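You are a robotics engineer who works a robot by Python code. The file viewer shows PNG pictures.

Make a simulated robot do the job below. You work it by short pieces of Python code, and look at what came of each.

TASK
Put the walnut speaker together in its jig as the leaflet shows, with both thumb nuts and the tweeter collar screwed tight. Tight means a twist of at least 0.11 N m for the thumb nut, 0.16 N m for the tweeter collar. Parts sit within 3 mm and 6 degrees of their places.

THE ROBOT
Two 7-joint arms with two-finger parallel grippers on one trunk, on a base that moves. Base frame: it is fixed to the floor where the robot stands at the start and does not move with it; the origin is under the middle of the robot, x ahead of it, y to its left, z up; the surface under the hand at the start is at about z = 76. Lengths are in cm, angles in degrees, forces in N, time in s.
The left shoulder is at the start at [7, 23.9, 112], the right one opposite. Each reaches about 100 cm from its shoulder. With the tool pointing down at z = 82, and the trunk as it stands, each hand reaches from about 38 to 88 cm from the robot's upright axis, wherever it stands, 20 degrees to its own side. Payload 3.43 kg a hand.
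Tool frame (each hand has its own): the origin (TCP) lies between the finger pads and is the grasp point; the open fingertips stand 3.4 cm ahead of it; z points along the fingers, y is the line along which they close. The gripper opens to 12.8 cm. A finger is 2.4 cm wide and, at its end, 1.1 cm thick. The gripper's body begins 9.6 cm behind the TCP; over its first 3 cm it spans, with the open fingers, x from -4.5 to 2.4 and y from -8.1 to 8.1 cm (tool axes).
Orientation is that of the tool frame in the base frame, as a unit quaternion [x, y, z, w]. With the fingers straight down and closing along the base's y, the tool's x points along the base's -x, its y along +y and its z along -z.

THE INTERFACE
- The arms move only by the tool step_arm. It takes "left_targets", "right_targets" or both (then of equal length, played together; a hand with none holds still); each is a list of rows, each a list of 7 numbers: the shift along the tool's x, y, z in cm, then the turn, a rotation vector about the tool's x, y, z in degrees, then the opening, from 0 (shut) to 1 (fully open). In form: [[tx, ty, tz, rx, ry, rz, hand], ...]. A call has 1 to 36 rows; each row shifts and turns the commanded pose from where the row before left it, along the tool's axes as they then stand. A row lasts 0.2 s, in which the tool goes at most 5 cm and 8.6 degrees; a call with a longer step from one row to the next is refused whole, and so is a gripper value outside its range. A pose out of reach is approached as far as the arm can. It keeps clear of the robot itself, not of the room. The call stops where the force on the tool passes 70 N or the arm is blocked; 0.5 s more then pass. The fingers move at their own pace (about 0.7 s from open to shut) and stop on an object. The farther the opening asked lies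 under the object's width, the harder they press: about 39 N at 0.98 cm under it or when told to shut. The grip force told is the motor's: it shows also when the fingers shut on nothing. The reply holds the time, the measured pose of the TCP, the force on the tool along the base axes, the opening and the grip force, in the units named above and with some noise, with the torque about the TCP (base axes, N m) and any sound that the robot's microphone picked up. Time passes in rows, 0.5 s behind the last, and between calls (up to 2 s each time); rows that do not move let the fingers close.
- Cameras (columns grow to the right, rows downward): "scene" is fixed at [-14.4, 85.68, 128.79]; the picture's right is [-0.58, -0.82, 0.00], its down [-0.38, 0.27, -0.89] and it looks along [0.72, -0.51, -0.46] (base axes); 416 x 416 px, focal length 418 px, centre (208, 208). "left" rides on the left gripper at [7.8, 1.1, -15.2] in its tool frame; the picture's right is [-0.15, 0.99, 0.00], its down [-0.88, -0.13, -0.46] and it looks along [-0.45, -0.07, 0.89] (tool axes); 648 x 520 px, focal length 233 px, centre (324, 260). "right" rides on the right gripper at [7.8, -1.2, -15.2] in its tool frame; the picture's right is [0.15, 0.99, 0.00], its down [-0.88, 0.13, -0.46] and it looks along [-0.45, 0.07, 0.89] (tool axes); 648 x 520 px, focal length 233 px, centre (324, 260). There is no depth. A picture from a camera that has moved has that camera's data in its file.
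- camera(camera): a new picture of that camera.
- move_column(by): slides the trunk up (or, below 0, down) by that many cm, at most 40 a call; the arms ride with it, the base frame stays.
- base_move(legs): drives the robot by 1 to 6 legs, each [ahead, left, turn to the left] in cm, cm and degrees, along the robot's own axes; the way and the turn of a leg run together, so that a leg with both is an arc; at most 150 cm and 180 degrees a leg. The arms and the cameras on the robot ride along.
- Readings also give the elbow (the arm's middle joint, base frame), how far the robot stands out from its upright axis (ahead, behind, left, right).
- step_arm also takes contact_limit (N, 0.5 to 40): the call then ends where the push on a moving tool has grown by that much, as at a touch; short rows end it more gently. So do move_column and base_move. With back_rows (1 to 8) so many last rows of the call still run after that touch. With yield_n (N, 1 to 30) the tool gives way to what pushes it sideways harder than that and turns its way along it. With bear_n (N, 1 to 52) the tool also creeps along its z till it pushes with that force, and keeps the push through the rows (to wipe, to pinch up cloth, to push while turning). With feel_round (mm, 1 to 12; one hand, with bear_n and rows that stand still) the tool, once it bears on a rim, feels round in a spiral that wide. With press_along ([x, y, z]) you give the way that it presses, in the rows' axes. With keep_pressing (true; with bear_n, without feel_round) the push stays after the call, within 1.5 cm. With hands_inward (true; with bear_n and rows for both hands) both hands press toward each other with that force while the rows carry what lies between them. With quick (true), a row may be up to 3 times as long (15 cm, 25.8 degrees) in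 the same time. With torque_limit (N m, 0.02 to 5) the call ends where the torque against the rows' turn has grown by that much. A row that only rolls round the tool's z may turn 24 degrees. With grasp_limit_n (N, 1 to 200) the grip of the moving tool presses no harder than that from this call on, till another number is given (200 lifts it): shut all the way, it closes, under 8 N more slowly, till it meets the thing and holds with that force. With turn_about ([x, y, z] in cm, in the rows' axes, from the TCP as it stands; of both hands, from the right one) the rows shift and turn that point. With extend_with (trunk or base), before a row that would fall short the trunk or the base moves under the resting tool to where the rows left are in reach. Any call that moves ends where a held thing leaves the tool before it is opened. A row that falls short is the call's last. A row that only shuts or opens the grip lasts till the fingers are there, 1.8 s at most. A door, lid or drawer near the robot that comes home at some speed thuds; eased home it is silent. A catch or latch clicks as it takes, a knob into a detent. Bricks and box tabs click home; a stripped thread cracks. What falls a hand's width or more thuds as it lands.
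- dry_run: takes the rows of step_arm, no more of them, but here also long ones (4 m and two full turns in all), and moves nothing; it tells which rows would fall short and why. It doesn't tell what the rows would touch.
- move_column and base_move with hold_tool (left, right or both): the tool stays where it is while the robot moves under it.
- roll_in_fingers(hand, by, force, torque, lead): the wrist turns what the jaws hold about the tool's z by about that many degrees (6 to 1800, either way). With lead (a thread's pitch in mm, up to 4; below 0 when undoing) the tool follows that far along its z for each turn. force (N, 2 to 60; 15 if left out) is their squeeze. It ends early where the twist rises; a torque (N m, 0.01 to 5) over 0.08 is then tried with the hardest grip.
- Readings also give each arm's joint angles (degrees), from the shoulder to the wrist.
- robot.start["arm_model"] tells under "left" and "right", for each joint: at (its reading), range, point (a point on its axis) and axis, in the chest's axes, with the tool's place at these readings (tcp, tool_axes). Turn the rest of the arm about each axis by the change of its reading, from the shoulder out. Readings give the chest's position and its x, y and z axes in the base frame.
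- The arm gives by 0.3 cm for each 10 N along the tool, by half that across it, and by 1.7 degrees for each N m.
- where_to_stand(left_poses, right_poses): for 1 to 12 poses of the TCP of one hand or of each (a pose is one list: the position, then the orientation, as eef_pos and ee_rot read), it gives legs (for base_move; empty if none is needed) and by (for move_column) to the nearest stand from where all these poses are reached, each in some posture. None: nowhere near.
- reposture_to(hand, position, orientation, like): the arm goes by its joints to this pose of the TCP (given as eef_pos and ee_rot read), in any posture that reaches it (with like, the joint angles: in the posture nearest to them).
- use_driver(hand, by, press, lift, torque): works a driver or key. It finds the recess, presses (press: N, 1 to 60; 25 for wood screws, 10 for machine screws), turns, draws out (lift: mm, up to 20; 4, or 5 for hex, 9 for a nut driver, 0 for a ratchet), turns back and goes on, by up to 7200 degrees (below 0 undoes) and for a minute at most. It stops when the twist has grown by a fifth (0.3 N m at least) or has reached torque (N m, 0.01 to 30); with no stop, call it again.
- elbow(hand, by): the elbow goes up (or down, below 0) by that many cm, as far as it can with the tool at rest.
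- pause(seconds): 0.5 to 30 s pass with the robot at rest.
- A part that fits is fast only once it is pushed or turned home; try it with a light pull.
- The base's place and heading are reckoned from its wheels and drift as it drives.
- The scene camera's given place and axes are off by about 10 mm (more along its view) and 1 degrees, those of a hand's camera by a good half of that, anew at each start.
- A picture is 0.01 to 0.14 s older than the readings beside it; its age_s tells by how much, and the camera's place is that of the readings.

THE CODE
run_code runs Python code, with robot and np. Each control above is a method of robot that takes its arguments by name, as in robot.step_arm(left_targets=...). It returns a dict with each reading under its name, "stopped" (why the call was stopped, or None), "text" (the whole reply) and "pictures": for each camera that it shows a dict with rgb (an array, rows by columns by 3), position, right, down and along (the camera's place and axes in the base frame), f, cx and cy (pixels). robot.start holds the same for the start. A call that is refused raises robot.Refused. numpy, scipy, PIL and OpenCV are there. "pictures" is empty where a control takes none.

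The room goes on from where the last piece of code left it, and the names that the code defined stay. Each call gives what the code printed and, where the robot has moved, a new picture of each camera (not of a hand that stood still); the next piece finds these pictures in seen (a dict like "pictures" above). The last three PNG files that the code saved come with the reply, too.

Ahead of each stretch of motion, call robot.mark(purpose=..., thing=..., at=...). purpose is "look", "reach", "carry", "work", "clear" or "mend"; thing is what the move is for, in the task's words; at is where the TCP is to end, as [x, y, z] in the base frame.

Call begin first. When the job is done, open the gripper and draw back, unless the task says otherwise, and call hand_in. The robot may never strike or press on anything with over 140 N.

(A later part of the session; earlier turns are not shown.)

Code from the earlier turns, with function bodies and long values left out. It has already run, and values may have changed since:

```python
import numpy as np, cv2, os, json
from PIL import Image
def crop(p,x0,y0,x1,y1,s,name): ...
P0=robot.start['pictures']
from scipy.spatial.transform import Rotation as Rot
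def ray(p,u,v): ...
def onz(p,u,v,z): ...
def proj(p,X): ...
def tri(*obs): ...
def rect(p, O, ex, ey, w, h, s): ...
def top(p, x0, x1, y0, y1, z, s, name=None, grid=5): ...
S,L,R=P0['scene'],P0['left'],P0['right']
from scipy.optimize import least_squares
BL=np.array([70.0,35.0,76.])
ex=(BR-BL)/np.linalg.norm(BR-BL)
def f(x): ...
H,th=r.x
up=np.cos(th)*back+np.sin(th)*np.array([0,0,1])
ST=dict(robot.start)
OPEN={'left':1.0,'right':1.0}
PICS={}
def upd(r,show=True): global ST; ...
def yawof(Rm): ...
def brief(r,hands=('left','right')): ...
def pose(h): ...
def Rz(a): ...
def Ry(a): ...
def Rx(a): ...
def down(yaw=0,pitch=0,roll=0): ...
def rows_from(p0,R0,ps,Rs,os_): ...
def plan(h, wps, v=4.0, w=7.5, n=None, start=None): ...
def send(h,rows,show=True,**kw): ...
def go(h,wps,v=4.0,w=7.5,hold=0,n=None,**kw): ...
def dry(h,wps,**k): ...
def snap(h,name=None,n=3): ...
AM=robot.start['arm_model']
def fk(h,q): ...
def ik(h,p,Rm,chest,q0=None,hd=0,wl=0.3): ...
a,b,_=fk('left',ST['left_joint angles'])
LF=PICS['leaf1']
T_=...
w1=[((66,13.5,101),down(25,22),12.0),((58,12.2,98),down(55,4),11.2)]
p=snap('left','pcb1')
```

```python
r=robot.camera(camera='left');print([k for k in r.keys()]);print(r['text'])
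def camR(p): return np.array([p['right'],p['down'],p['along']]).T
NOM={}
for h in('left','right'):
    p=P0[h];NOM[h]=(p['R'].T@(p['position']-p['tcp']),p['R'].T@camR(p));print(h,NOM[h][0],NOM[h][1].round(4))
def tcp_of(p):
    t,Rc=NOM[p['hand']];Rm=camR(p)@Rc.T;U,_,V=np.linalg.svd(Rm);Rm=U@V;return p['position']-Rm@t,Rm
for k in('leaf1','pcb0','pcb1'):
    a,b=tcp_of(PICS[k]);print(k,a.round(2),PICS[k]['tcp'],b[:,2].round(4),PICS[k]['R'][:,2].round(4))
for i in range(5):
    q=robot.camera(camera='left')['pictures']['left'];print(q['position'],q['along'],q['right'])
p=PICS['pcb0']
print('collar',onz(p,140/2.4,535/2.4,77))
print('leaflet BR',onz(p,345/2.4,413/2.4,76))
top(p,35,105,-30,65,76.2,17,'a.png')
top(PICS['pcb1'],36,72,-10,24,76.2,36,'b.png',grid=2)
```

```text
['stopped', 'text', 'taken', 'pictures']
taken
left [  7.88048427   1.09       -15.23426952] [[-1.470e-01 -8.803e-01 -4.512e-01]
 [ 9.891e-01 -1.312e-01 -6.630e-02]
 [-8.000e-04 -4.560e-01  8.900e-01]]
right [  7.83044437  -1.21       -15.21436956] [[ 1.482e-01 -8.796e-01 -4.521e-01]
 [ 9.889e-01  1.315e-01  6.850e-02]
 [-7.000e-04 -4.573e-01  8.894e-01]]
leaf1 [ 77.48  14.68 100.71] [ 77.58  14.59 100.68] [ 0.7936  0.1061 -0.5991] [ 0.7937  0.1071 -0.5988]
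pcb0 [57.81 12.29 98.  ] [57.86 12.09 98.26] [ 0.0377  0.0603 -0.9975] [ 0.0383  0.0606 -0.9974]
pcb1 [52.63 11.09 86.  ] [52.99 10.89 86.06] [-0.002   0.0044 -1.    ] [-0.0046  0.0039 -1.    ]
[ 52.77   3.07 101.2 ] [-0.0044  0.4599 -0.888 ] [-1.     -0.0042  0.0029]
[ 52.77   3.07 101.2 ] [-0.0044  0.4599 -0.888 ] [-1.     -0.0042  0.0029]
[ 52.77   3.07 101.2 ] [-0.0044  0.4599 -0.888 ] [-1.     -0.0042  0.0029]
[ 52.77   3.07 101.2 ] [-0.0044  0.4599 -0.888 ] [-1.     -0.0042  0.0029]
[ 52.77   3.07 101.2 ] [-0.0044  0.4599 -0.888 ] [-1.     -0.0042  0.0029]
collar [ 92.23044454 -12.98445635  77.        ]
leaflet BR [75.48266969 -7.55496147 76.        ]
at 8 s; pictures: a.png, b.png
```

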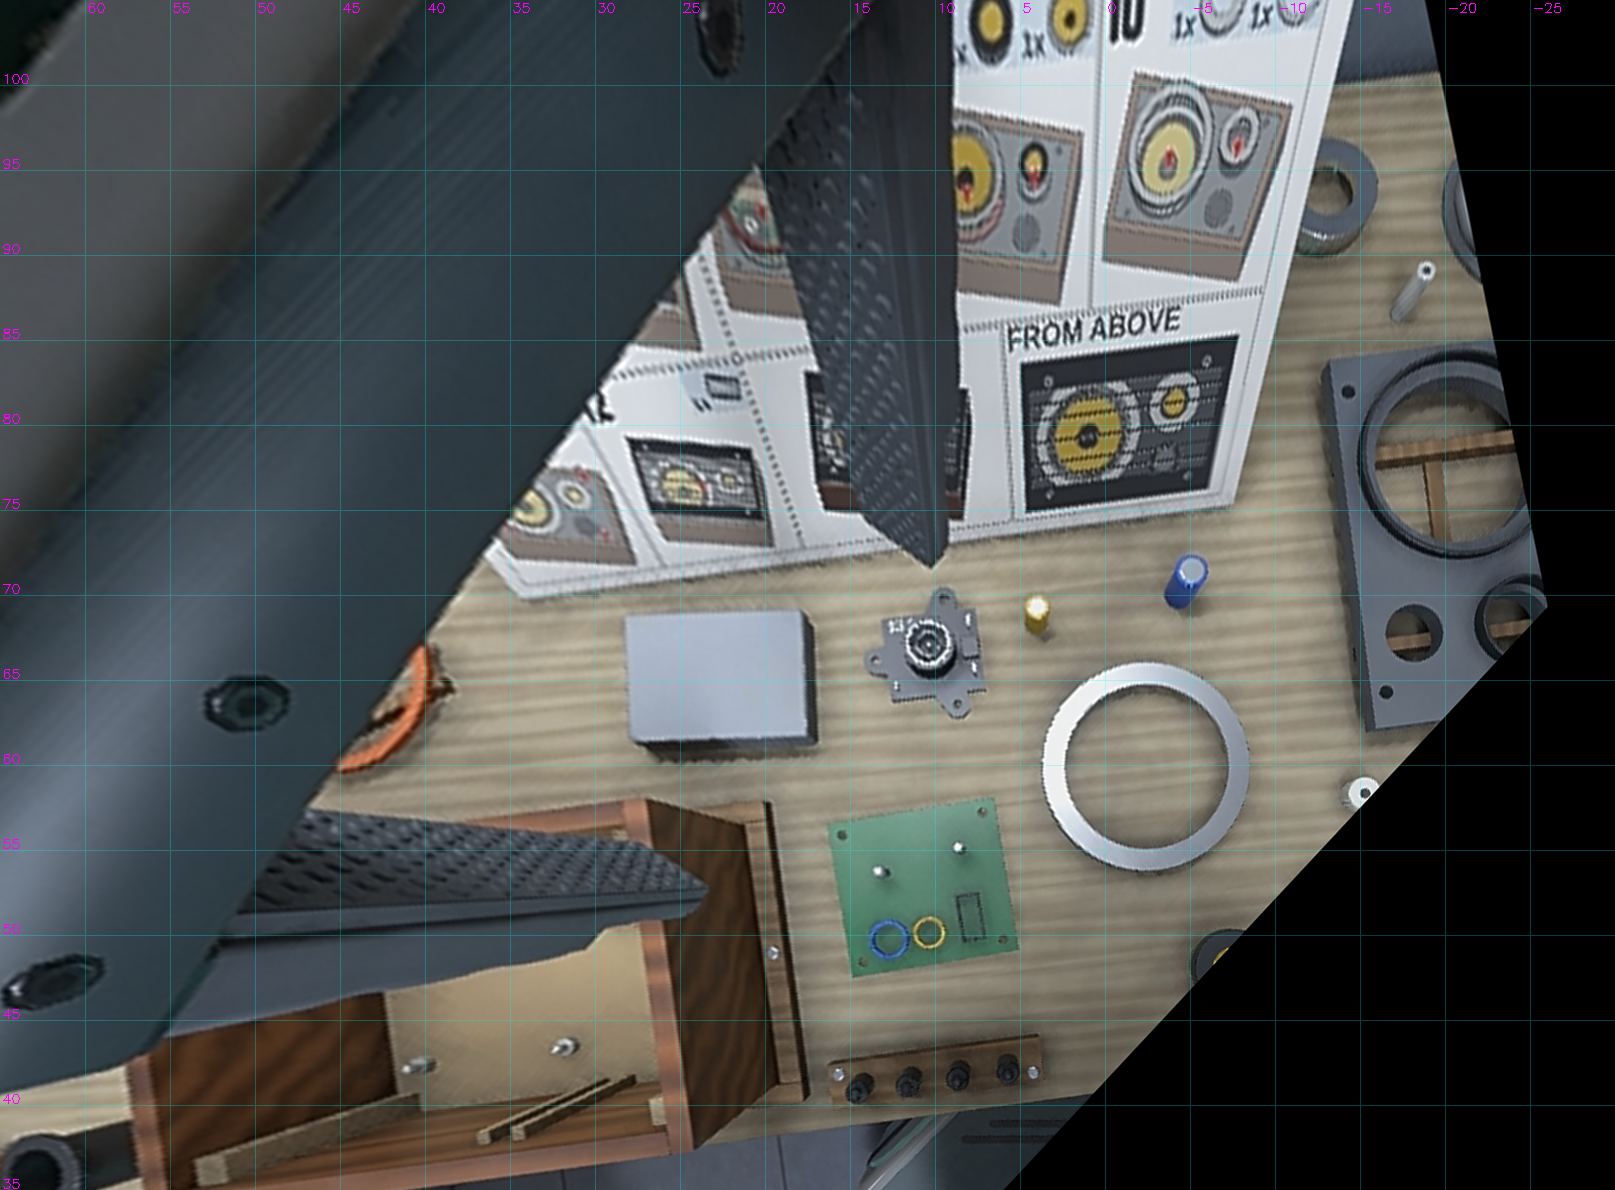

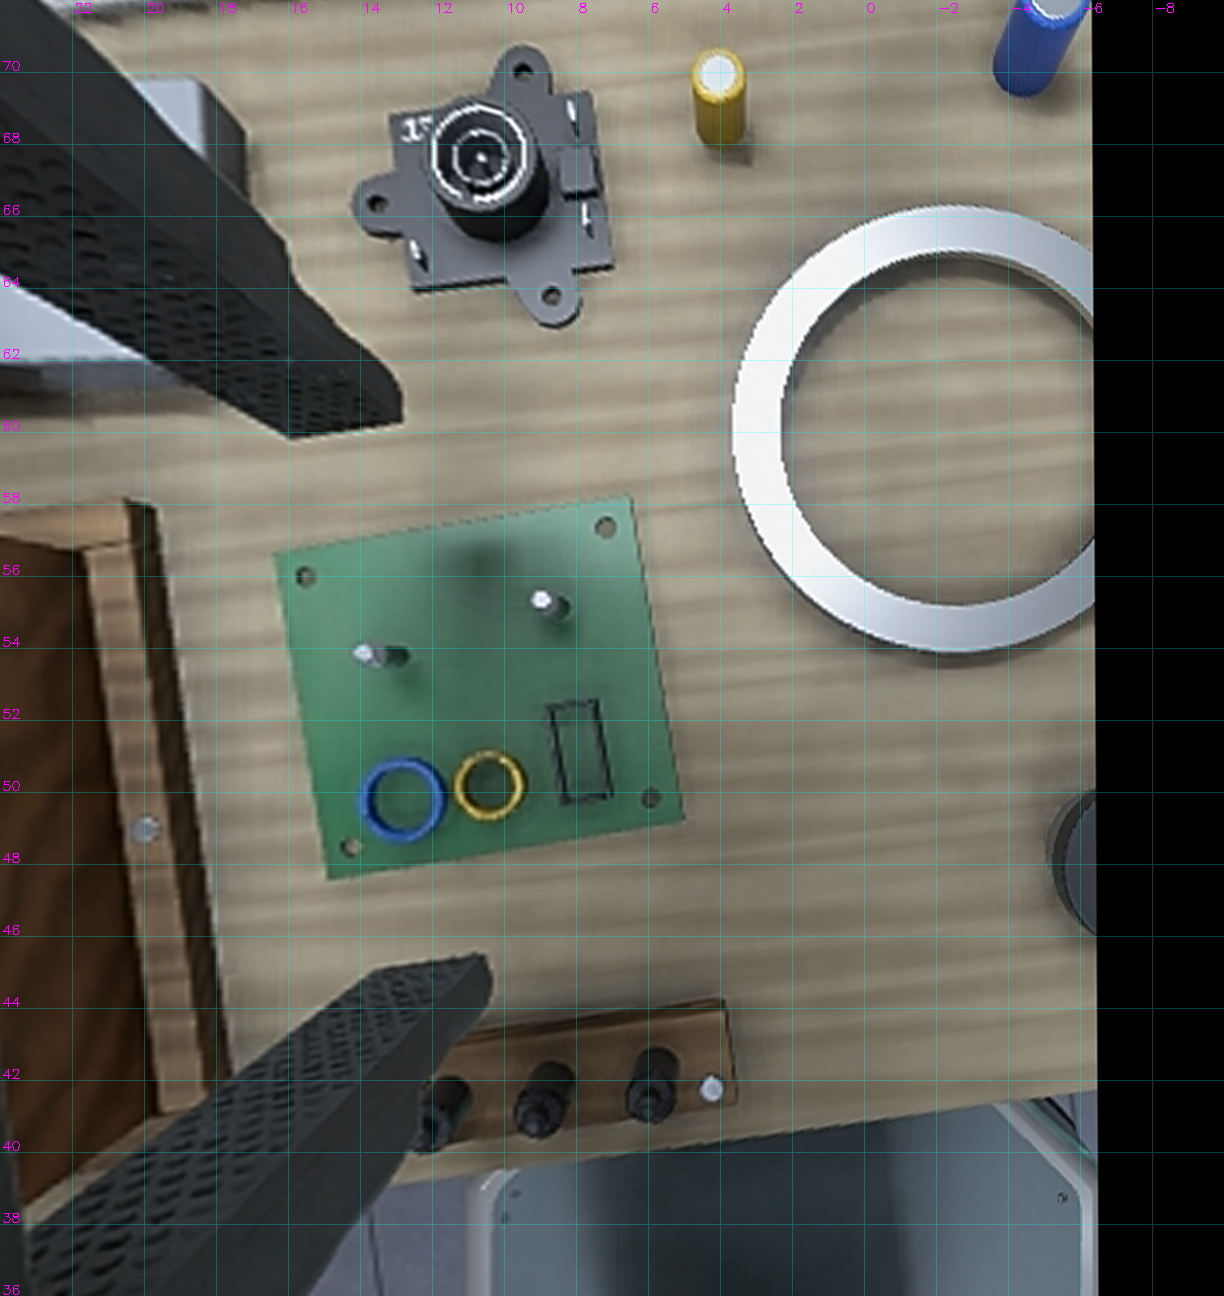

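```python
CAL={'left':np.zeros(6),'right':np.zeros(6)}
def cal(p,c=None):
    # picture with the corrected camera pose (c: shift in cm and turn in deg, in camera axes)
    c=CAL[p['hand']] if c is None else c
    Rm=camR(p);U,_,V=np.linalg.svd(Rm);Rm=U@V;q=dict(p);q['position']=np.array(p['position'])+Rm@c[:3]
    Rn=Rm@Rot.from_rotvec(np.radians(c[3:6])).as_matrix();q['right'],q['down'],q['along']=Rn.T;return q
def patch(p,X,half,s): return rect(p,[X[0]+half,X[1]+half,X[2]],[0,-1,0],[-1,0,0],2*half,2*half,s)
def match(pref,p,X,half=0.9,srch=0.9,s=30):
    A=patch(pref,X,half,s).astype(np.float32);B=patch(p,X,half+srch,s).astype(np.float32)
    A=cv2.GaussianBlur(A,(0,0),2);B=cv2.GaussianBlur(B,(0,0),2)
    m=cv2.matchTemplate(B,A,cv2.TM_CCOEFF_NORMED);i,j=np.unravel_index(m.argmax(),m.shape)
    if not(0<i<m.shape[0]-1 and 0<j<m.shape[1]-1): return None,0
    di=(m[i-1,j]-m[i+1,j])/(2*(m[i-1,j]-2*m[i,j]+m[i+1,j]));dj=(m[i,j-1]-m[i,j+1])/(2*(m[i,j-1]-2*m[i,j]+m[i,j+1]))
    Y=np.array([X[0]+srch-(i+di)/s,X[1]+srch-(j+dj)/s,X[2]]);return proj(p,Y),float(m.max())
p1=PICS['pcb1'];p0=PICS['pcb0']
def at(p,x,y,z0,z): 
    u,v=proj(p,[x,y,z0]);return onz(p,u,v,z)
feats={'h1':('pcb1',at(p1,57.37,7.18,76.2,76.2)),'h2':('pcb1',at(p1,56.02,15.5,76.2,76.2)),'h3':('pcb1',at(p1,48.5,14.27,76.2,76.2)),'h4':('pcb1',at(p1,49.85,5.93,76.2,76.2)),
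'yel':('pcb1',at(p1,50.2,10.42,76.2,76.6)),'blu':('pcb1',at(p1,49.8,12.8,76.2,76.6)),'jig':('pcb1',at(p1,49,19.95,76.2,77.2)),'ps':('pcb1',at(p1,41.75,4.25,76.2,77)),
't1':('pcb1',at(p1,70.05,9.5,76.2,76.3)),'t2':('pcb1',at(p1,66.35,13.55,76.2,76.3)),'t3':('pcb1',at(p1,63.8,8.7,76.2,76.3)),
'bh1':('pcb0',at(p0,64.3,-16.5,76.2,77.8)),'bh2':('pcb0',at(p0,82,-14.3,76.2,77.8)),'ps2':('pcb0',at(p0,41.8,15.7,76.2,77)),'nut':('pcb0',at(p0,58.4,-15.2,76.2,77.2)),'lf':('pcb0',at(p0,75.4,-7.4,76.2,76.2))}
OBS=[]
for k,(ref,X) in feats.items():
    OBS.append((k,ref,proj(PICS[ref],X)));o=[]
    for n in('start_left','pcb0','pcb1','start_right'):
        if n==ref: continue
        uv,sc=match(PICS[ref],PICS[n],X,half=1.2 if k in('yel','blu') else 0.8)
        if uv is not None and sc>0.75: OBS.append((k,n,uv));o.append((n,round(sc,2),(uv-proj(PICS[n],X)).round(1)))
    print(k,o)
PT={k:v[1] for k,v in feats.items()}
def BA(OBS,PT,verbose=True,extra=None):
    keys=[k for k in PT if sum(o[0]==k for o in OBS)>1];obs=[o for o in OBS if o[0] in keys];pn=sorted({o[1] for o in obs})
    def un(x): return {'left':x[:6],'right':x[6:12]},{n:x[12+6*i:18+6*i] for i,n in enumerate(pn)},dict(zip(keys,x[12+6*len(pn):].reshape(-1,3)))
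    def f(x):
        C,E,X=un(x);cp={n:cal(PICS[n],C[PICS[n]['hand']]+E[n]) for n in pn}
        r=[(proj(cp[n],X[k])-uv)/0.25 for k,n,uv in obs]
        r+=[C[h]/[.4,.4,.4,.5,.5,.5] for h in C]+[E[n]/[.03,.03,.03,.04,.04,.04] for n in pn]
        if extra: r.append(extra(C,X))
        return np.concatenate(r)
    x0=np.r_[CAL['left'],CAL['right'],np.zeros(6*len(pn)),np.concatenate([PT[k] for k in keys])]
    r=least_squares(f,x0,loss='soft_l1');C,E,X=un(r.x);sd=np.sqrt(np.diag(np.linalg.inv(r.jac.T@r.jac)))
    if verbose:
        print('left',C['left'].round(3),'+-',sd[:6].round(2));print('right',C['right'].round(3),'+-',sd[6:12].round(2))
        e=r.fun[:2*len(obs)].reshape(-1,2)*.25;print('rms px',np.sqrt((e**2).mean()).round(2),[(o[0],o[1],a.round(1)) for o,a in zip(obs,e) if np.abs(a).max()>.7])
        print({n:E[n].round(2).tolist() for n in pn})
        for k in keys: print(k,X[k].round(2))
    return C,X
C,X=BA(OBS,PT)
```

```text
h1 [('pcb0', 0.83, array([ 1.1, -0.6]))]
h2 [('start_left', 0.87, array([ 0.3, -1.2])), ('pcb0', 0.91, array([ 0.4, -0.9]))]
h3 [('pcb0', 0.84, array([-0.2, -0.4])), ('start_right', 0.82, array([0.9, 0.2]))]
h4 [('pcb0', 0.89, array([0.7, 0.2]))]
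yel [('start_left', 0.81, array([ 0.3, -1.1])), ('pcb0', 0.93, array([ 0.3, -0.6]))]
blu [('pcb0', 0.89, array([ 0.3, -0.7]))]
jig [('pcb0', 0.93, array([ 0. , -1.1])), ('start_right', 0.95, array([1. , 0.5]))]
ps [('pcb0', 0.93, array([0.2, 0.6]))]
t1 [('start_left', 0.79, array([ 0.5, -0.7])), ('pcb0', 0.96, array([ 0.9, -0.7]))]
t2 [('pcb0', 0.83, array([ 0.6, -0.2]))]
t3 [('pcb0', 0.89, array([ 0.8, -0.4]))]
bh1 [('start_left', 0.95, array([-0.9,  0.2])), ('start_right', 0.96, array([-0.,  1.]))]
bh2 [('start_right', 0.95, array([0.5, 0.3]))]
ps2 [('start_left', 0.87, array([ 1.5, -1.1]))]
nut []
lf [('start_right', 0.83, array([2.2, 0.5]))]
left [-0.134  0.532  0.192  0.56   0.422  0.009] +- [0.18 0.25 0.32 0.25 0.25 0.37]
right [ 0.194 -0.099  0.095 -0.109  0.014  0.099] +- [0.34 0.3  0.34 0.33 0.31 0.34]
rms px 0.11 []
{'pcb0': [0.01, 0.03, -0.02, -0.01, 0.0, 0.0], 'pcb1': [-0.0, -0.02, 0.01, 0.01, -0.0, 0.0], 'start_left': [-0.01, -0.0, 0.01, 0.01, -0.0, -0.01], 'start_right': [0.0, -0.0, 0.0, -0.0, 0.0, 0.0]}
h1 [57.29  7.48 76.34]
h2 [55.94 15.75 76.21]
h3 [48.51 14.43 76.46]
h4 [49.84  6.23 76.28]
yel [50.22 10.54 76.75]
blu [49.84 12.8  76.96]
jig [49.15 19.25 77.63]
ps [42.31  4.48 77.63]
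t1 [69.94  9.84 76.15]
t2 [66.31 13.91 76.03]
t3 [63.67  9.   76.32]
bh1 [ 63.96 -15.29  77.81]
bh2 [ 80.84 -13.07  77.69]
ps2 [41.89 15.84 76.65]
lf [75.12 -6.85 76.74]
at 8 s; pictures: none, as the robot has not moved
```

```python
def toolcam(h,c=None):
    t,Rc=NOM[h];p=dict(position=t,right=Rc[:,0],down=Rc[:,1],along=Rc[:,2],f=232.6,cx=324.,cy=260.,hand=h);return cal(p,c)
def zoom(p,u,v,half,s,marks=(),gamma=1.0,tick=5):
    x0,y0=int(round(u-half)),int(round(v-half));im=np.array(Image.fromarray(p['rgb']).crop((x0,y0,x0+2*half,y0+2*half)).resize((2*half*s,2*half*s),Image.BICUBIC))
    if gamma!=1: im=(255*(im/255.)**gamma).astype(np.uint8)
    for m in marks:
        c=(int(round((m[0]-x0)*s)),int(round((m[1]-y0)*s)));cv2.drawMarker(im,c,(255,0,0) if len(m)<3 else m[2],cv2.MARKER_CROSS,9,1)
    for x in range(x0,x0+2*half):
        if x%tick==0: cv2.line(im,((x-x0)*s,0),((x-x0)*s,6),(255,255,0),1);cv2.putText(im,str(x),((x-x0)*s-10,17),0,.33,(255,255,0),1)
    for y in range(y0,y0+2*half):
        if y%tick==0: cv2.line(im,(0,(y-y0)*s),(6,(y-y0)*s),(255,255,0),1);cv2.putText(im,str(y),(8,(y-y0)*s+4),0,.33,(255,255,0),1)
    return im
def sheet(ims,name,cols=3):
    while len(ims)%cols: ims=ims+[np.zeros_like(ims[0])]
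    Image.fromarray(np.vstack([np.hstack(ims[i:i+cols]) for i in range(0,len(ims),cols)])).save(name)
ims=[]
for sg in(-1,1):
    for n,h,o in(('pcb1','left',10.85),('leaf1','left',12.81),('start_right','right',12.81)):
        pts=np.array([[x,sg*o/2,3.4] for x in(-1.2,1.2)]);a=proj(toolcam(h,np.zeros(6)),pts);b=proj(toolcam(h,C[h]),pts);print(n,a.round(1).tolist(),b.round(1).tolist())
        ims.append(zoom(PICS[n],*a.mean(0),22,12,[*a,*[(*q,(0,255,0)) for q in b]],gamma=.6))
sheet(ims,'a.png')
```

```text
pcb1 [[267.5, 263.9], [260.4, 239.5]] [[266.7, 260.3], [259.6, 235.4]]
leaf1 [[257.1, 265.3], [249.4, 241.1]] [[256.1, 261.7], [248.4, 236.9]]
start_right [[249.6, 245.6], [249.7, 219.3]] [[246.9, 246.4], [246.8, 219.9]]
pcb1 [[388.0, 247.8], [387.3, 221.6]] [[388.2, 243.8], [387.6, 217.2]]
leaf1 [[399.3, 246.3], [399.2, 220.0]] [[399.6, 242.3], [399.6, 215.5]]
start_right [[391.9, 264.8], [399.7, 240.6]] [[390.0, 265.3], [397.7, 241.0]]
at 8 s; pictures: a.png
```

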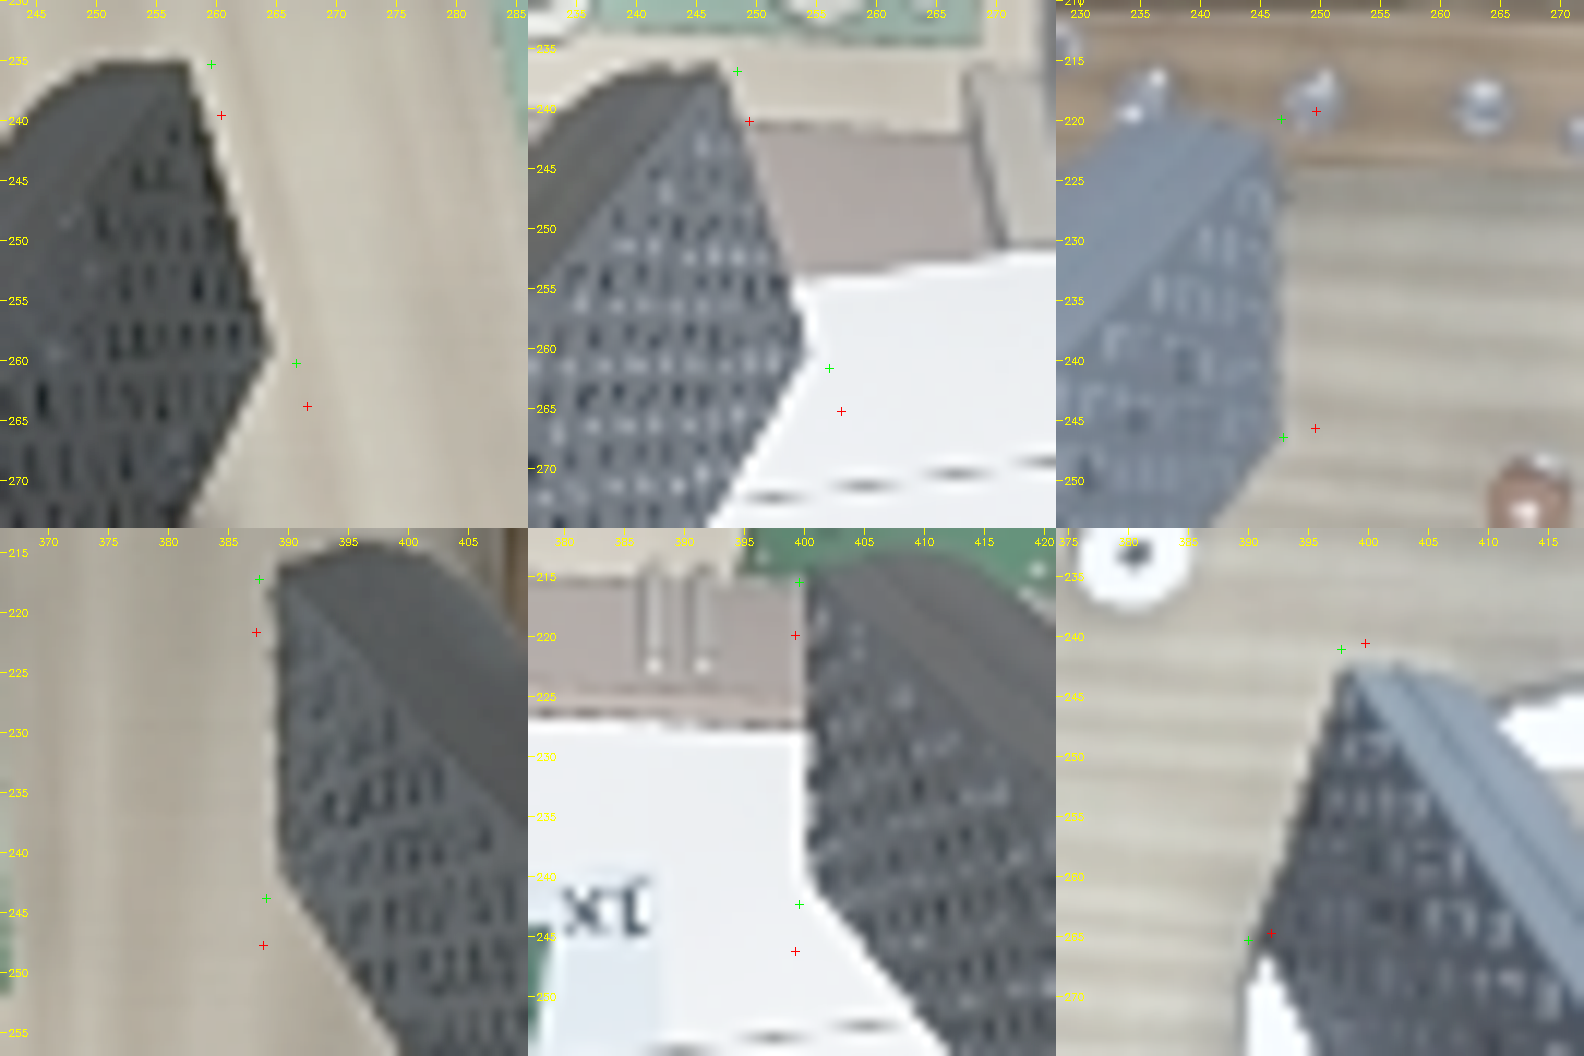

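```python
FT={'left':[((1.15,-6.45,3.4),(247.0,236.3)),((-1.15,-6.45,3.4),(254.2,259.8)),((1.15,6.45,3.4),(400.0,214.6)),((-1.15,6.45,3.4),(400.2,240.3))],
'right':[((1.15,-6.45,3.4),(246.3,221.0)),((-1.15,-6.45,3.4),(246.7,246.3)),((1.15,6.45,3.4),(397.3,242.2)),((-1.15,6.45,3.4),(390.2,266.0))]}
SAMEZ=[['h1','h2','h3','h4'],['t1','t2','t3'],['ps','ps2'],['bh1','bh2']]
def extra(C,X):
    r=[]
    for h in FT:
        tc=toolcam(h,C[h])
        for a,uv in FT[h]: r+=list((proj(tc,a)-uv)/0.5)
    for g in SAMEZ:
        g=[k for k in g if k in X];z=np.array([X[k][2] for k in g]);r+=list((z-z.mean())/0.03)
    return np.array(r)
C,X=BA(OBS,PT,extra=extra);print(extra(C,X).round(1))
CAL.update(C);PT.update(X)
a=top(cal(PICS['pcb1']),46,60,3,18,X['h1'][2],55,grid=1);b=top(cal(PICS['pcb0']),46,60,3,18,X['h1'][2],55,grid=1)
sheet([a,b],'a.png',2)
a=top(cal(PICS['start_left']),36,58,18,48,77.8,27,grid=2);b=top(cal(PICS['pcb0']),36,58,18,48,77.8,27,grid=2)
sheet([a,b],'b.png',2)
```

```text
left [-0.04   0.74   0.321  0.872  0.315  0.024] +- [0.07 0.05 0.07 0.12 0.17 0.14]
right [ 0.25  -0.155  0.01  -0.127 -0.072 -0.018] +- [0.06 0.07 0.07 0.18 0.13 0.14]
rms px 0.12 []
{'pcb0': [0.05, 0.03, -0.05, -0.01, 0.01, 0.03], 'pcb1': [-0.02, -0.04, 0.01, 0.01, -0.01, -0.01], 'start_left': [-0.01, -0.0, 0.01, 0.0, 0.0, -0.02], 'start_right': [0.0, 0.0, 0.0, -0.0, 0.0, 0.0]}
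h1 [57.27  7.57 76.22]
h2 [55.91 15.79 76.22]
h3 [48.46 14.57 76.22]
h4 [49.8   6.32 76.22]
yel [50.2  10.6  76.85]
blu [49.79 12.92 76.79]
jig [49.1  19.44 77.36]
ps [42.05  4.58 77.04]
t1 [69.86  9.88 76.19]
t2 [66.18 13.9  76.18]
t3 [63.68  9.08 76.19]
bh1 [ 63.93 -15.31  77.74]
bh2 [ 80.77 -13.03  77.73]
ps2 [41.96 15.86 77.03]
lf [75.1  -6.83 76.68]
[ 0.  -0.1  0.5  0.9 -0.2 -0.3 -0.5  0.2  0.1  0.2 -0.5 -0.   0.5  0.5
 -0.1 -0.9  0.   0.  -0.  -0.   0.  -0.1  0.1  0.2 -0.2  0.2 -0.2]
at 8 s; pictures: a.png, b.png
```

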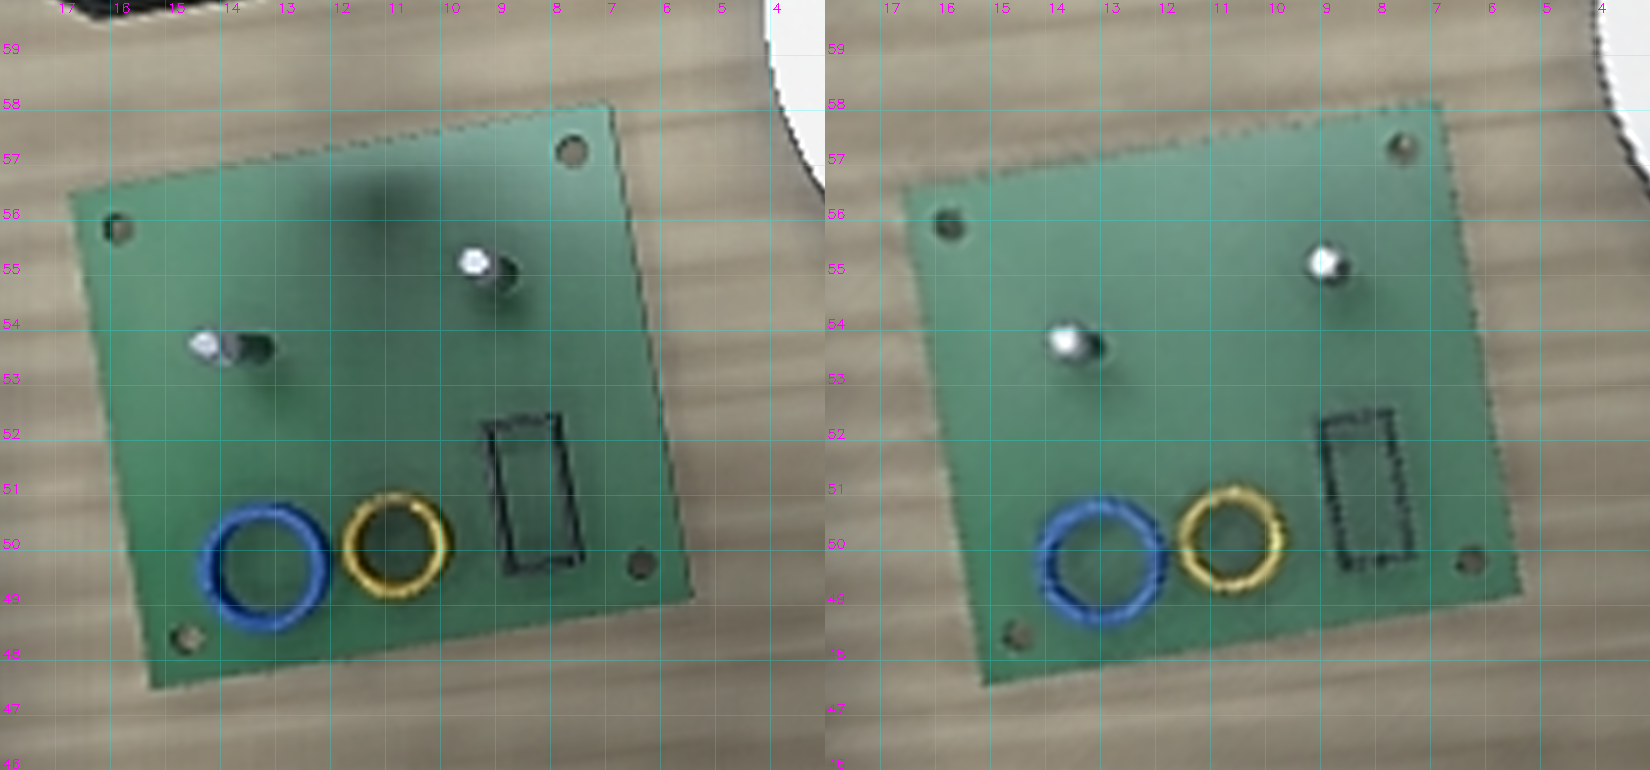

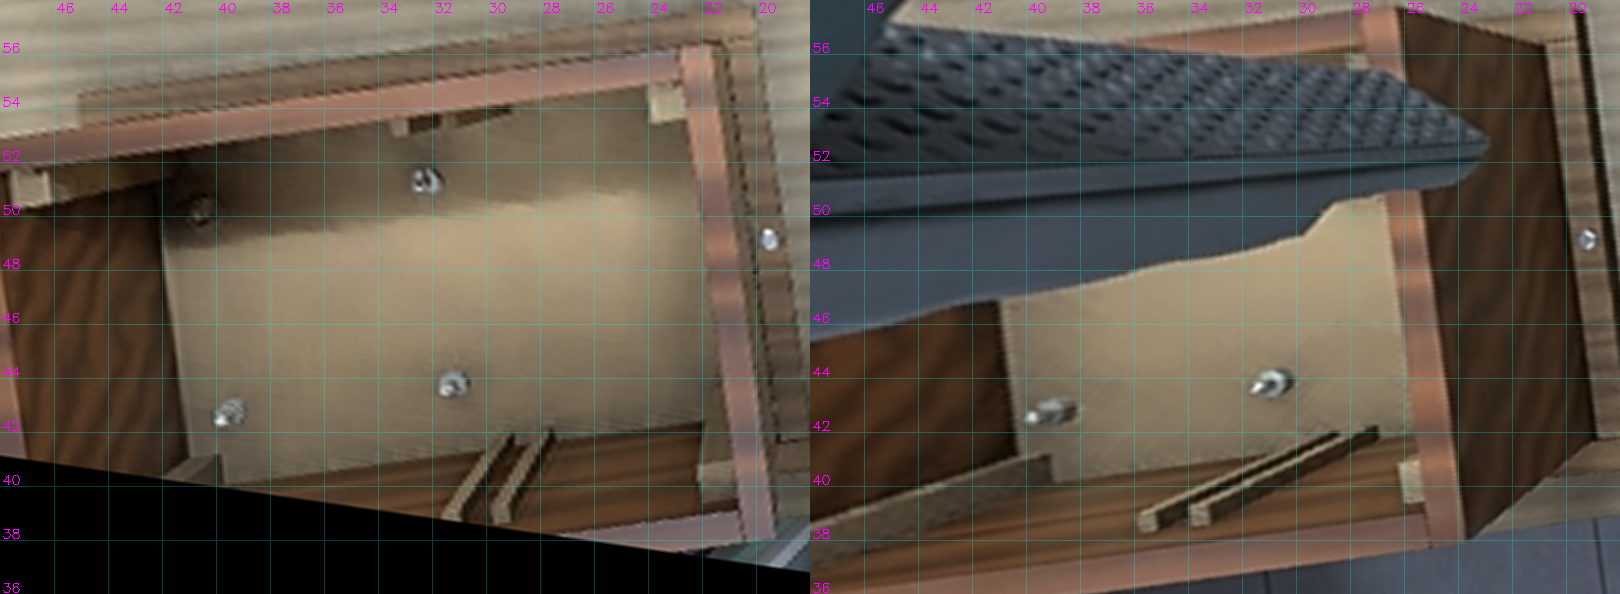

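```python
tc=toolcam('left');tc['rgb']=(255*(PICS['pcb1']['rgb']/255.)**.6).astype(np.uint8)
im=rect(tc,[1.15,-10,-9],[0,1,0],[0,0,1],20,14,50)
for y in range(-10,11): cv2.line(im,((y+10)*50,0),((y+10)*50,700),(0,255,255),1);cv2.putText(im,str(y),((y+10)*50+2,12),0,.4,(255,0,0),1)
for z in range(-9,5): cv2.line(im,(0,(z+9)*50),(1000,(z+9)*50),(0,255,255),1);cv2.putText(im,str(z),(2,(z+9)*50+12),0,.4,(255,0,0),1)
Image.fromarray(im).save('a.png')
sl,p0c,sr=cal(PICS['start_left']),cal(PICS['pcb0']),cal(PICS['start_right'])
print('rim near right',tri((p0c,1158/2.4,357/2.4),(sl,736/2.4,19/2.4),(sr,180+1388/3.2,160+184/3.2)))
print('rim far right',tri((p0c,906/2.4,598/2.4),(sl,806/2.4,341/2.4),(sr,180+1233/3.2,160+436/3.2)))
a=top(sl,36,58,18,48,85.3,27,grid=2);b=top(p0c,36,58,18,48,85.3,27,grid=2)
sheet([a,b],'b.png',2)
ims=[]
for X_ in([43.8,31.2,77.8],[42.7,39.5,77.8],[51.3,32.2,77.8]):
    ims.append(zoom(sl,*proj(sl,X_),10,20))
for X_ in([43.8,31.2,77.8],[42.7,39.5,77.8]):
    ims.append(zoom(p0c,*proj(p0c,X_),10,20))
sheet(ims,'c.png')
```

```text
rim near right (array([41.54, 19.27, 86.78]), [array([2.1, 0.1]), array([-0.4,  2. ]), array([-0.3, -0.3])])
rim far right (array([56.45, 21.12, 86.71]), [array([0.3, 0.3]), array([ 0. , -0.8]), array([-0.8,  0.4])])
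at 8 s; pictures: a.png, b.png, c.png
```

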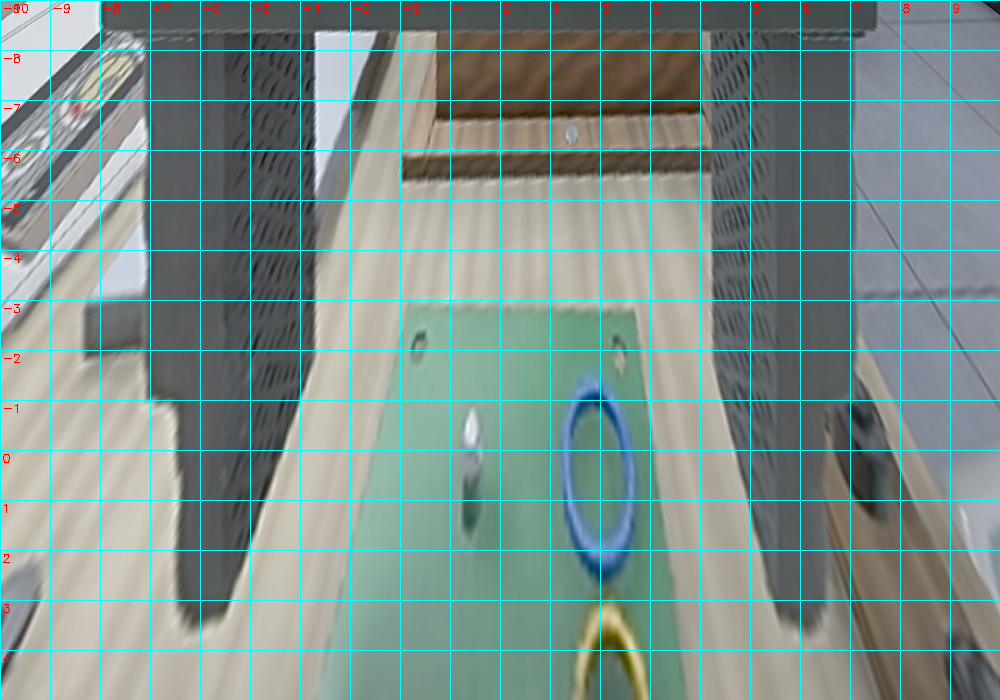

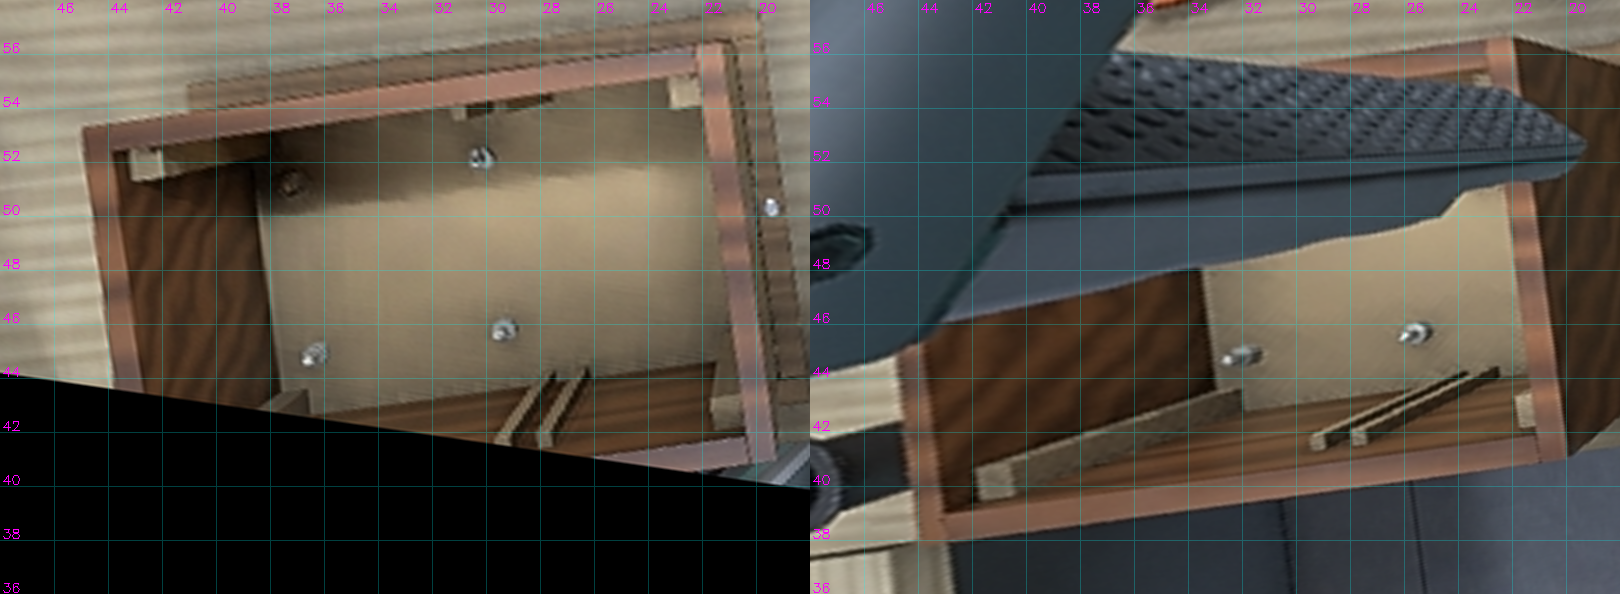

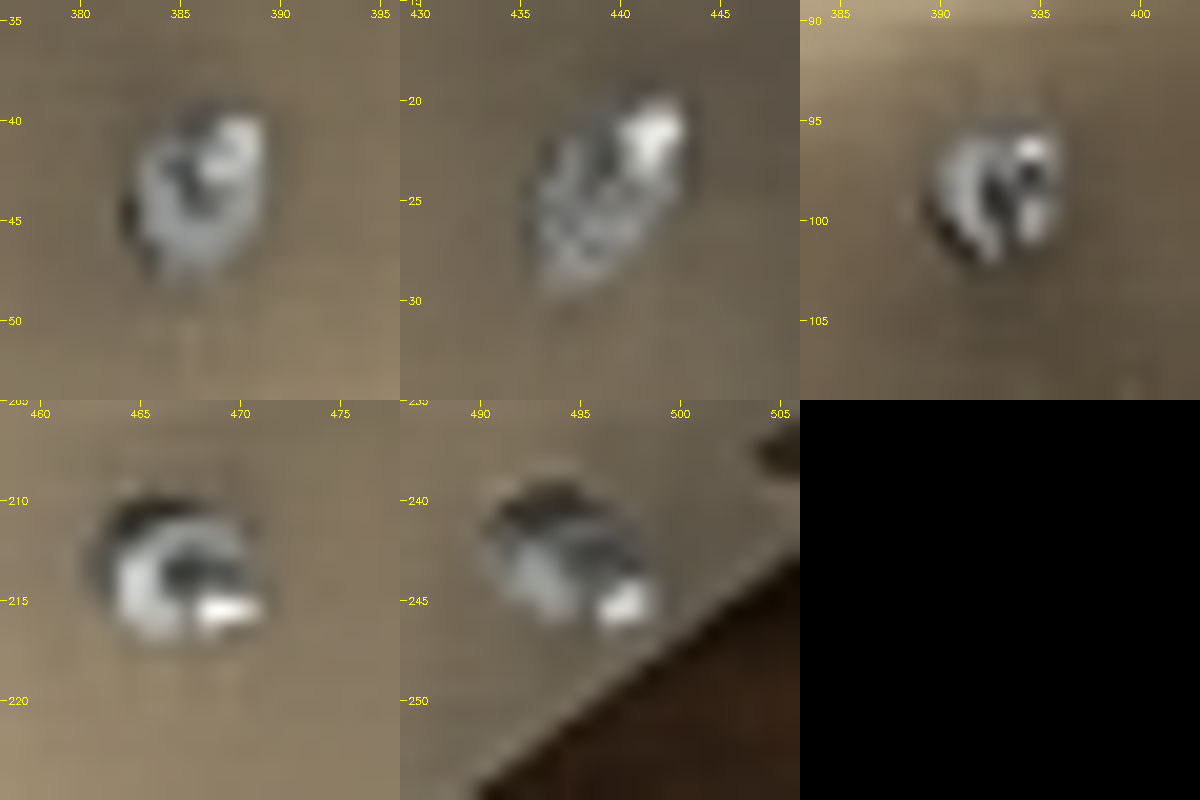

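```python
def fresh(h):
    p=robot.camera(camera=h)['pictures'][h];p['hand']=h;a,b=tcp_of(p)
    ST[h+'_eef_pos']=a.round(3).tolist();ST[h+'_ee_rot']=Rot.from_matrix(b).as_quat().tolist();return a,b
def snap(h,name=None,n=3):
    ps=[robot.camera(camera=h)['pictures'][h] for i in range(n)]
    p=dict(ps[-1]);p['rgb']=np.mean([q['rgb'] for q in ps],0).round().astype(np.uint8)
    if h!='scene':
        p['hand']=h;p['tcp'],p['R']=tcp_of(p);p['base']=ST['robot x, y, heading']
        ST[h+'_eef_pos']=p['tcp'].round(3).tolist();ST[h+'_ee_rot']=Rot.from_matrix(p['R']).as_quat().tolist()
    if name: PICS[name]=p
    return p if h=='scene' else cal(p)
def where(h):
    a,b=fresh(h);print('  at',a.round(2),'yaw %.2f'%yawof(b),'z',b[:,2].round(4));return a,b
where('left')
r=go('left',[((52.84,11.03,80.0),down(99.45),10.2)],v=2.5)
q=r['pictures'].get('left');print(r['pictures'].keys())
if q is not None: q['hand']='left';print(tcp_of(q)[0])
where('left')
```

```text
at [52.63 11.09 86.  ] yaw 98.69 z [-0.002   0.0044 -1.    ]
t 9.3 stopped: None
  left [53.04, 10.93, 79.96] yaw 99.2 z [-0.002  0.001 -1.   ] F [-0.4, -0.3, 0.0] T [-0.01, 0.0, 0.03] open 10.22 grip 0.0 q [82.6, 31.6, -94.6, 113.1, -99.3, 84.7, 1.4]
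dict_keys([])
  at [53.   11.15 79.74] yaw 99.26 z [ 1.e-04  2.e-03 -1.e+00]
at 9 s; pictures: scene, left
```

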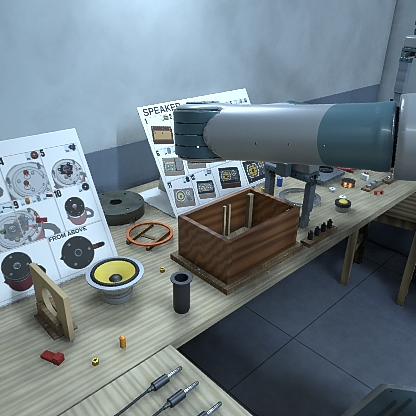

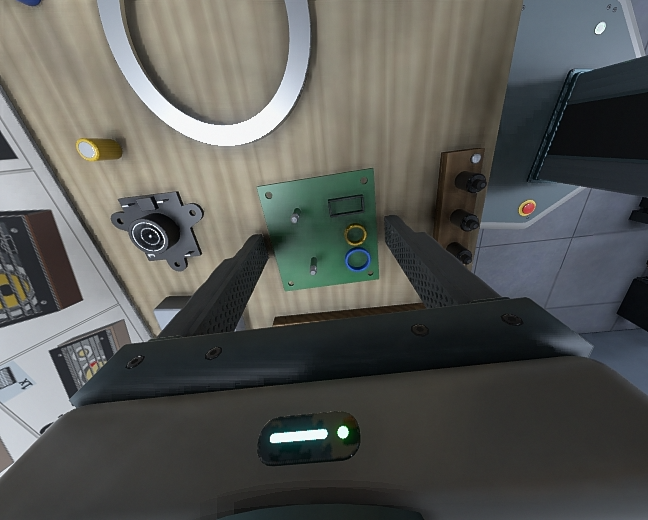

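```python
p=snap('left','pcb2')
def addobs(name,keys,thr=0.75,show=True):
    o=[]
    for k in keys:
        ref=[a for a in OBS if a[0]==k][0];pr=cal(PICS[ref[1]]);X_=onz(pr,*ref[2],PT[k][2])
        uv,sc=match(pr,cal(PICS[name]),X_,half=1.2 if k in('yel','blu') else 0.7,srch=0.7)
        if uv is not None and sc>thr:
            OBS.append((k,name,uv));o.append((k,round(sc,2),(onz(cal(PICS[name]),*uv,PT[k][2])-PT[k])[:2].round(2)))
    if show: print(name,o)
addobs('pcb2',['h1','h2','h3','h4','yel','blu','ps','t1','t2','t3'])
C,X=BA(OBS,PT,extra=extra)
r=upd(robot.pause(seconds=0.5));where('left')
```

```text
pcb2 [('h1', 0.97, array([0.17, 0.11])), ('h2', 0.76, array([0.18, 0.06])), ('h3', 0.78, array([0.16, 0.03])), ('yel', 0.88, array([0.23, 0.08])), ('blu', 0.95, array([0.23, 0.05])), ('ps', 0.98, array([0.22, 0.13])), ('t1', 0.98, array([0.11, 0.1 ])), ('t2', 0.97, array([0.12, 0.06])), ('t3', 0.97, array([0.16, 0.11]))]
left [-0.04   0.667  0.297  0.672  0.335  0.093] +- [0.08 0.06 0.07 0.14 0.18 0.14]
right [ 0.252 -0.156  0.009 -0.136 -0.081  0.039] +- [0.05 0.08 0.07 0.19 0.12 0.14]
rms px 0.13 []
{'pcb0': [0.01, 0.07, -0.02, -0.02, -0.0, 0.02], 'pcb1': [-0.11, -0.02, 0.06, 0.01, -0.02, -0.01], 'pcb2': [0.09, -0.02, -0.05, 0.01, 0.01, 0.0], 'start_left': [0.01, -0.01, 0.01, 0.01, 0.03, -0.01], 'start_right': [0.0, 0.0, 0.0, -0.0, -0.0, 0.0]}
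h1 [57.35  7.63 76.17]
h2 [56.   15.87 76.17]
h3 [48.52 14.64 76.16]
h4 [49.87  6.38 76.17]
yel [50.29 10.67 76.76]
blu [49.87 13.04 76.6 ]
jig [49.18 19.55 77.29]
ps [42.13  4.66 77.01]
t1 [69.98  9.94 76.1 ]
t2 [66.3  13.97 76.09]
t3 [63.79  9.15 76.1 ]
bh1 [ 64.   -15.29  77.64]
bh2 [ 80.89 -13.03  77.63]
ps2 [42.06 15.94 77.  ]
lf [75.21 -6.81 76.6 ]
t 9.8 stopped: None
  left [53.05, 10.93, 79.99] yaw 99.2 z [-0.002  0.001 -1.   ] F [-0.8, 0.5, -0.2] T [-0.02, 0.02, -0.01] open 10.22 grip 0.1 q [82.6, 31.7, -94.6, 113.1, -99.3, 84.7, 1.4]
  right [45.74, -25.37, 106.51] yaw -0.0 z [-0.002  0.002 -1.   ] F [-0.1, 0.6, 0.6] T [0.0, -0.02, -0.02] open 12.81 grip 0.1 q [92.0, 49.1, -59.9, 124.5, -69.7, 114.8, -99.8]
  at [53.01 11.16 79.77] yaw 99.27 z [ 0.001   0.0017 -1.    ]
at 10 s; pictures: scene
```

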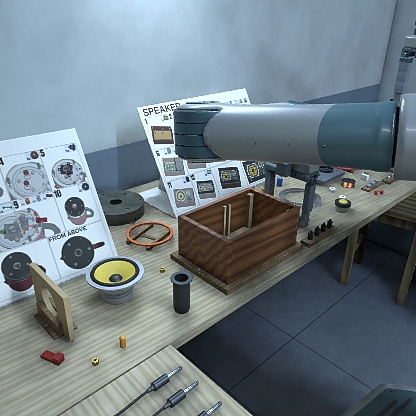

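```python
def move(h,d,Rw=None,op=None,n=2,hold=0,**kw):
    # straight shift d (base axes) and turn Rw (base axes) from the commanded pose
    p0,R0=pose(h);rv=Rot.from_matrix(Rw).as_rotvec() if Rw is not None else np.zeros(3)
    t=(np.arange(n)+1)/n;o=OPEN[h] if op is None else op/12.8
    rows=rows_from(p0,R0,[p0+np.array(d)*a for a in t],[Rot.from_rotvec(rv*a).as_matrix()@R0 for a in t],[OPEN[h]+(o-OPEN[h])*a for a in t])
    return send(h,rows+[[0,0,0,0,0,0,rows[-1][6]]]*hold,**kw)
CAL.update(C);PT.update(X)
p=cal(PICS['pcb2'])
hs=np.array([onz(p,*[o for o in OBS if o[0]==k and o[1]=='pcb2'][0][2],76.15) for k in('h1','h2','h3')])
cen=(hs[0]+hs[2])/2;print('centre - tcp',(cen-p['tcp']).round(2),'yaw',np.degrees(np.arctan2(*(hs[1]-hs[0])[[0,1]]*[-1,1])),yawof(p['R']))
d=cen-p['tcp'];d[2]=0
p0_,R0_=pose('left')
rows=[[*(R0_.T@(d/2+[0,0,-.1])),0,0,0,OPEN['left']]]*2+[[0,0,0.05,0,0,0,OPEN['left']]]*12
r=send('left',[[float(a) for a in b] for b in rows],contact_limit=2.0);print(r['text']);where('left')
```

```text
centre - tcp [ 0.02  0.02 -3.59] yaw 9.26421639609779 99.2635596537942
t 12.9 stopped: stopped in row 13 (left hand): the force on the tool changed by as much as was asked; the commanded pose now lies on the row's line, as far along as the tool got
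  left [52.96, 11.0, 79.32] yaw 99.2 z [-0.002  0.001 -1.   ] F [0.2, 0.2, -1.0] T [0.01, 0.0, 0.04] open 10.22 grip 0.0 q [82.2, 31.6, -94.8, 113.0, -99.8, 84.5, 1.4]
clock: 12.9
left_eef_pos: [52.96, 11.0, 79.32]
left_ee_rot: [0.762, -0.648, -0.001, 0.0]
left_force: [0.2, 0.2, -1.0]
left_torque: [0.01, 0.0, 0.04]
left_opening: 10.22
left_grasp_force: 0.0
left_joint angles: [82.2, 31.6, -94.8, 113.0, -99.8, 84.5, 1.4]
left_elbow: [44.82, 43.36, 107.19]
right_eef_pos: [45.75, -25.38, 106.49]
right_ee_rot: [0.0, 1.0, 0.001, -0.001]
right_force: [-0.6, -0.2, 0.6]
right_torque: [-0.01, -0.01, 0.0]
right_opening: 12.81
right_grasp_force: 0.0
right_joint angles: [92.0, 49.1, -59.9, 124.4, -69.7, 114.8, -99.8]
right_elbow: [36.98, -54.46, 115.05]
left joints allow a turn about the tool's z of: [170.0, -170.0]
trunk travel left (down, up): [-60.5, 33.5]
robot x, y, heading: [-0.27, -0.34, -0.1]
stands out: [59.9, 29.9, 50.4, 62.7]
chest position: [0.58, -0.1, 112.48]
chest axes: [[1.0, 0.0, -0.0041], [0.0, 1.0, 0.0006], [0.0041, -0.0006, 1.0]]
stopped in row 13 (left hand): the force on the tool changed by as much as was asked; the commanded pose now lies on the row's line, as far along as the tool got
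  at [52.84 10.96 79.36] yaw 99.32 z [-3.e-04 -3.e-04 -1.e+00]
at 13 s; pictures: scene, left
```

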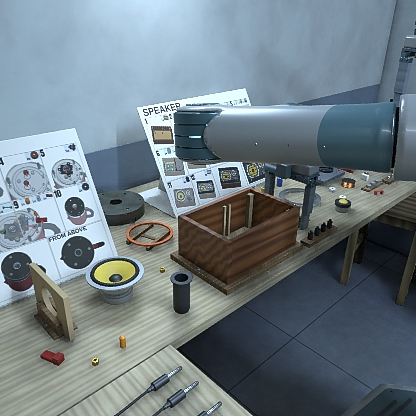

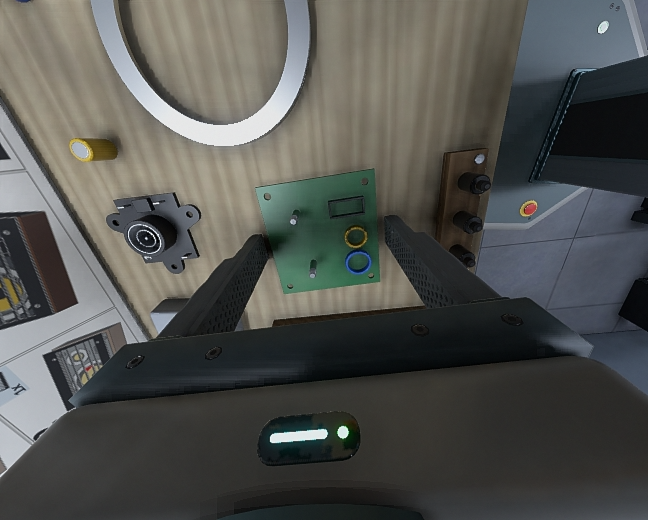

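```python
def grip(h,force=None,op=0.0):
    kw={} if force is None else dict(grasp_limit_n=force)
    return send(h,[[0,0,0,0,0,0,op/12.8]],**kw)
p=snap('left','pcb3')
r=grip('left',25)
p=snap('left','pcb4')
if 8.6<ST['left_opening']<9.5:
    robot.mark(purpose='carry',thing='crossover board',at=[47.5,36,81])
    go('left',[(pose('left')[0]+[0,0,4],)],v=2)
    p=snap('left','pcb5')
sheet([zoom(PICS[n],320,230,80,5,tick=20) for n in('pcb4','pcb5')],'a.png',2)
```

```text
t 14.0 stopped: None
  left [52.92, 10.99, 79.34] yaw 99.2 z [ 0.003  0.    -1.   ] F [0.5, -0.4, -0.5] T [0.03, 0.04, 0.02] open 9.12 grip 22.2 q [82.1, 31.8, -94.7, 113.2, -100.0, 84.3, 1.5]
t 15.2 stopped: None
  left [53.03, 10.88, 83.38] yaw 99.2 z [ 0.003  0.    -1.   ] F [-0.1, 0.4, -1.1] T [0.0, -0.01, 0.01] open 9.12 grip 22.6 q [85.3, 32.1, -92.4, 114.5, -96.0, 87.0, 1.9]
at 15 s; pictures: scene, left, a.png
```

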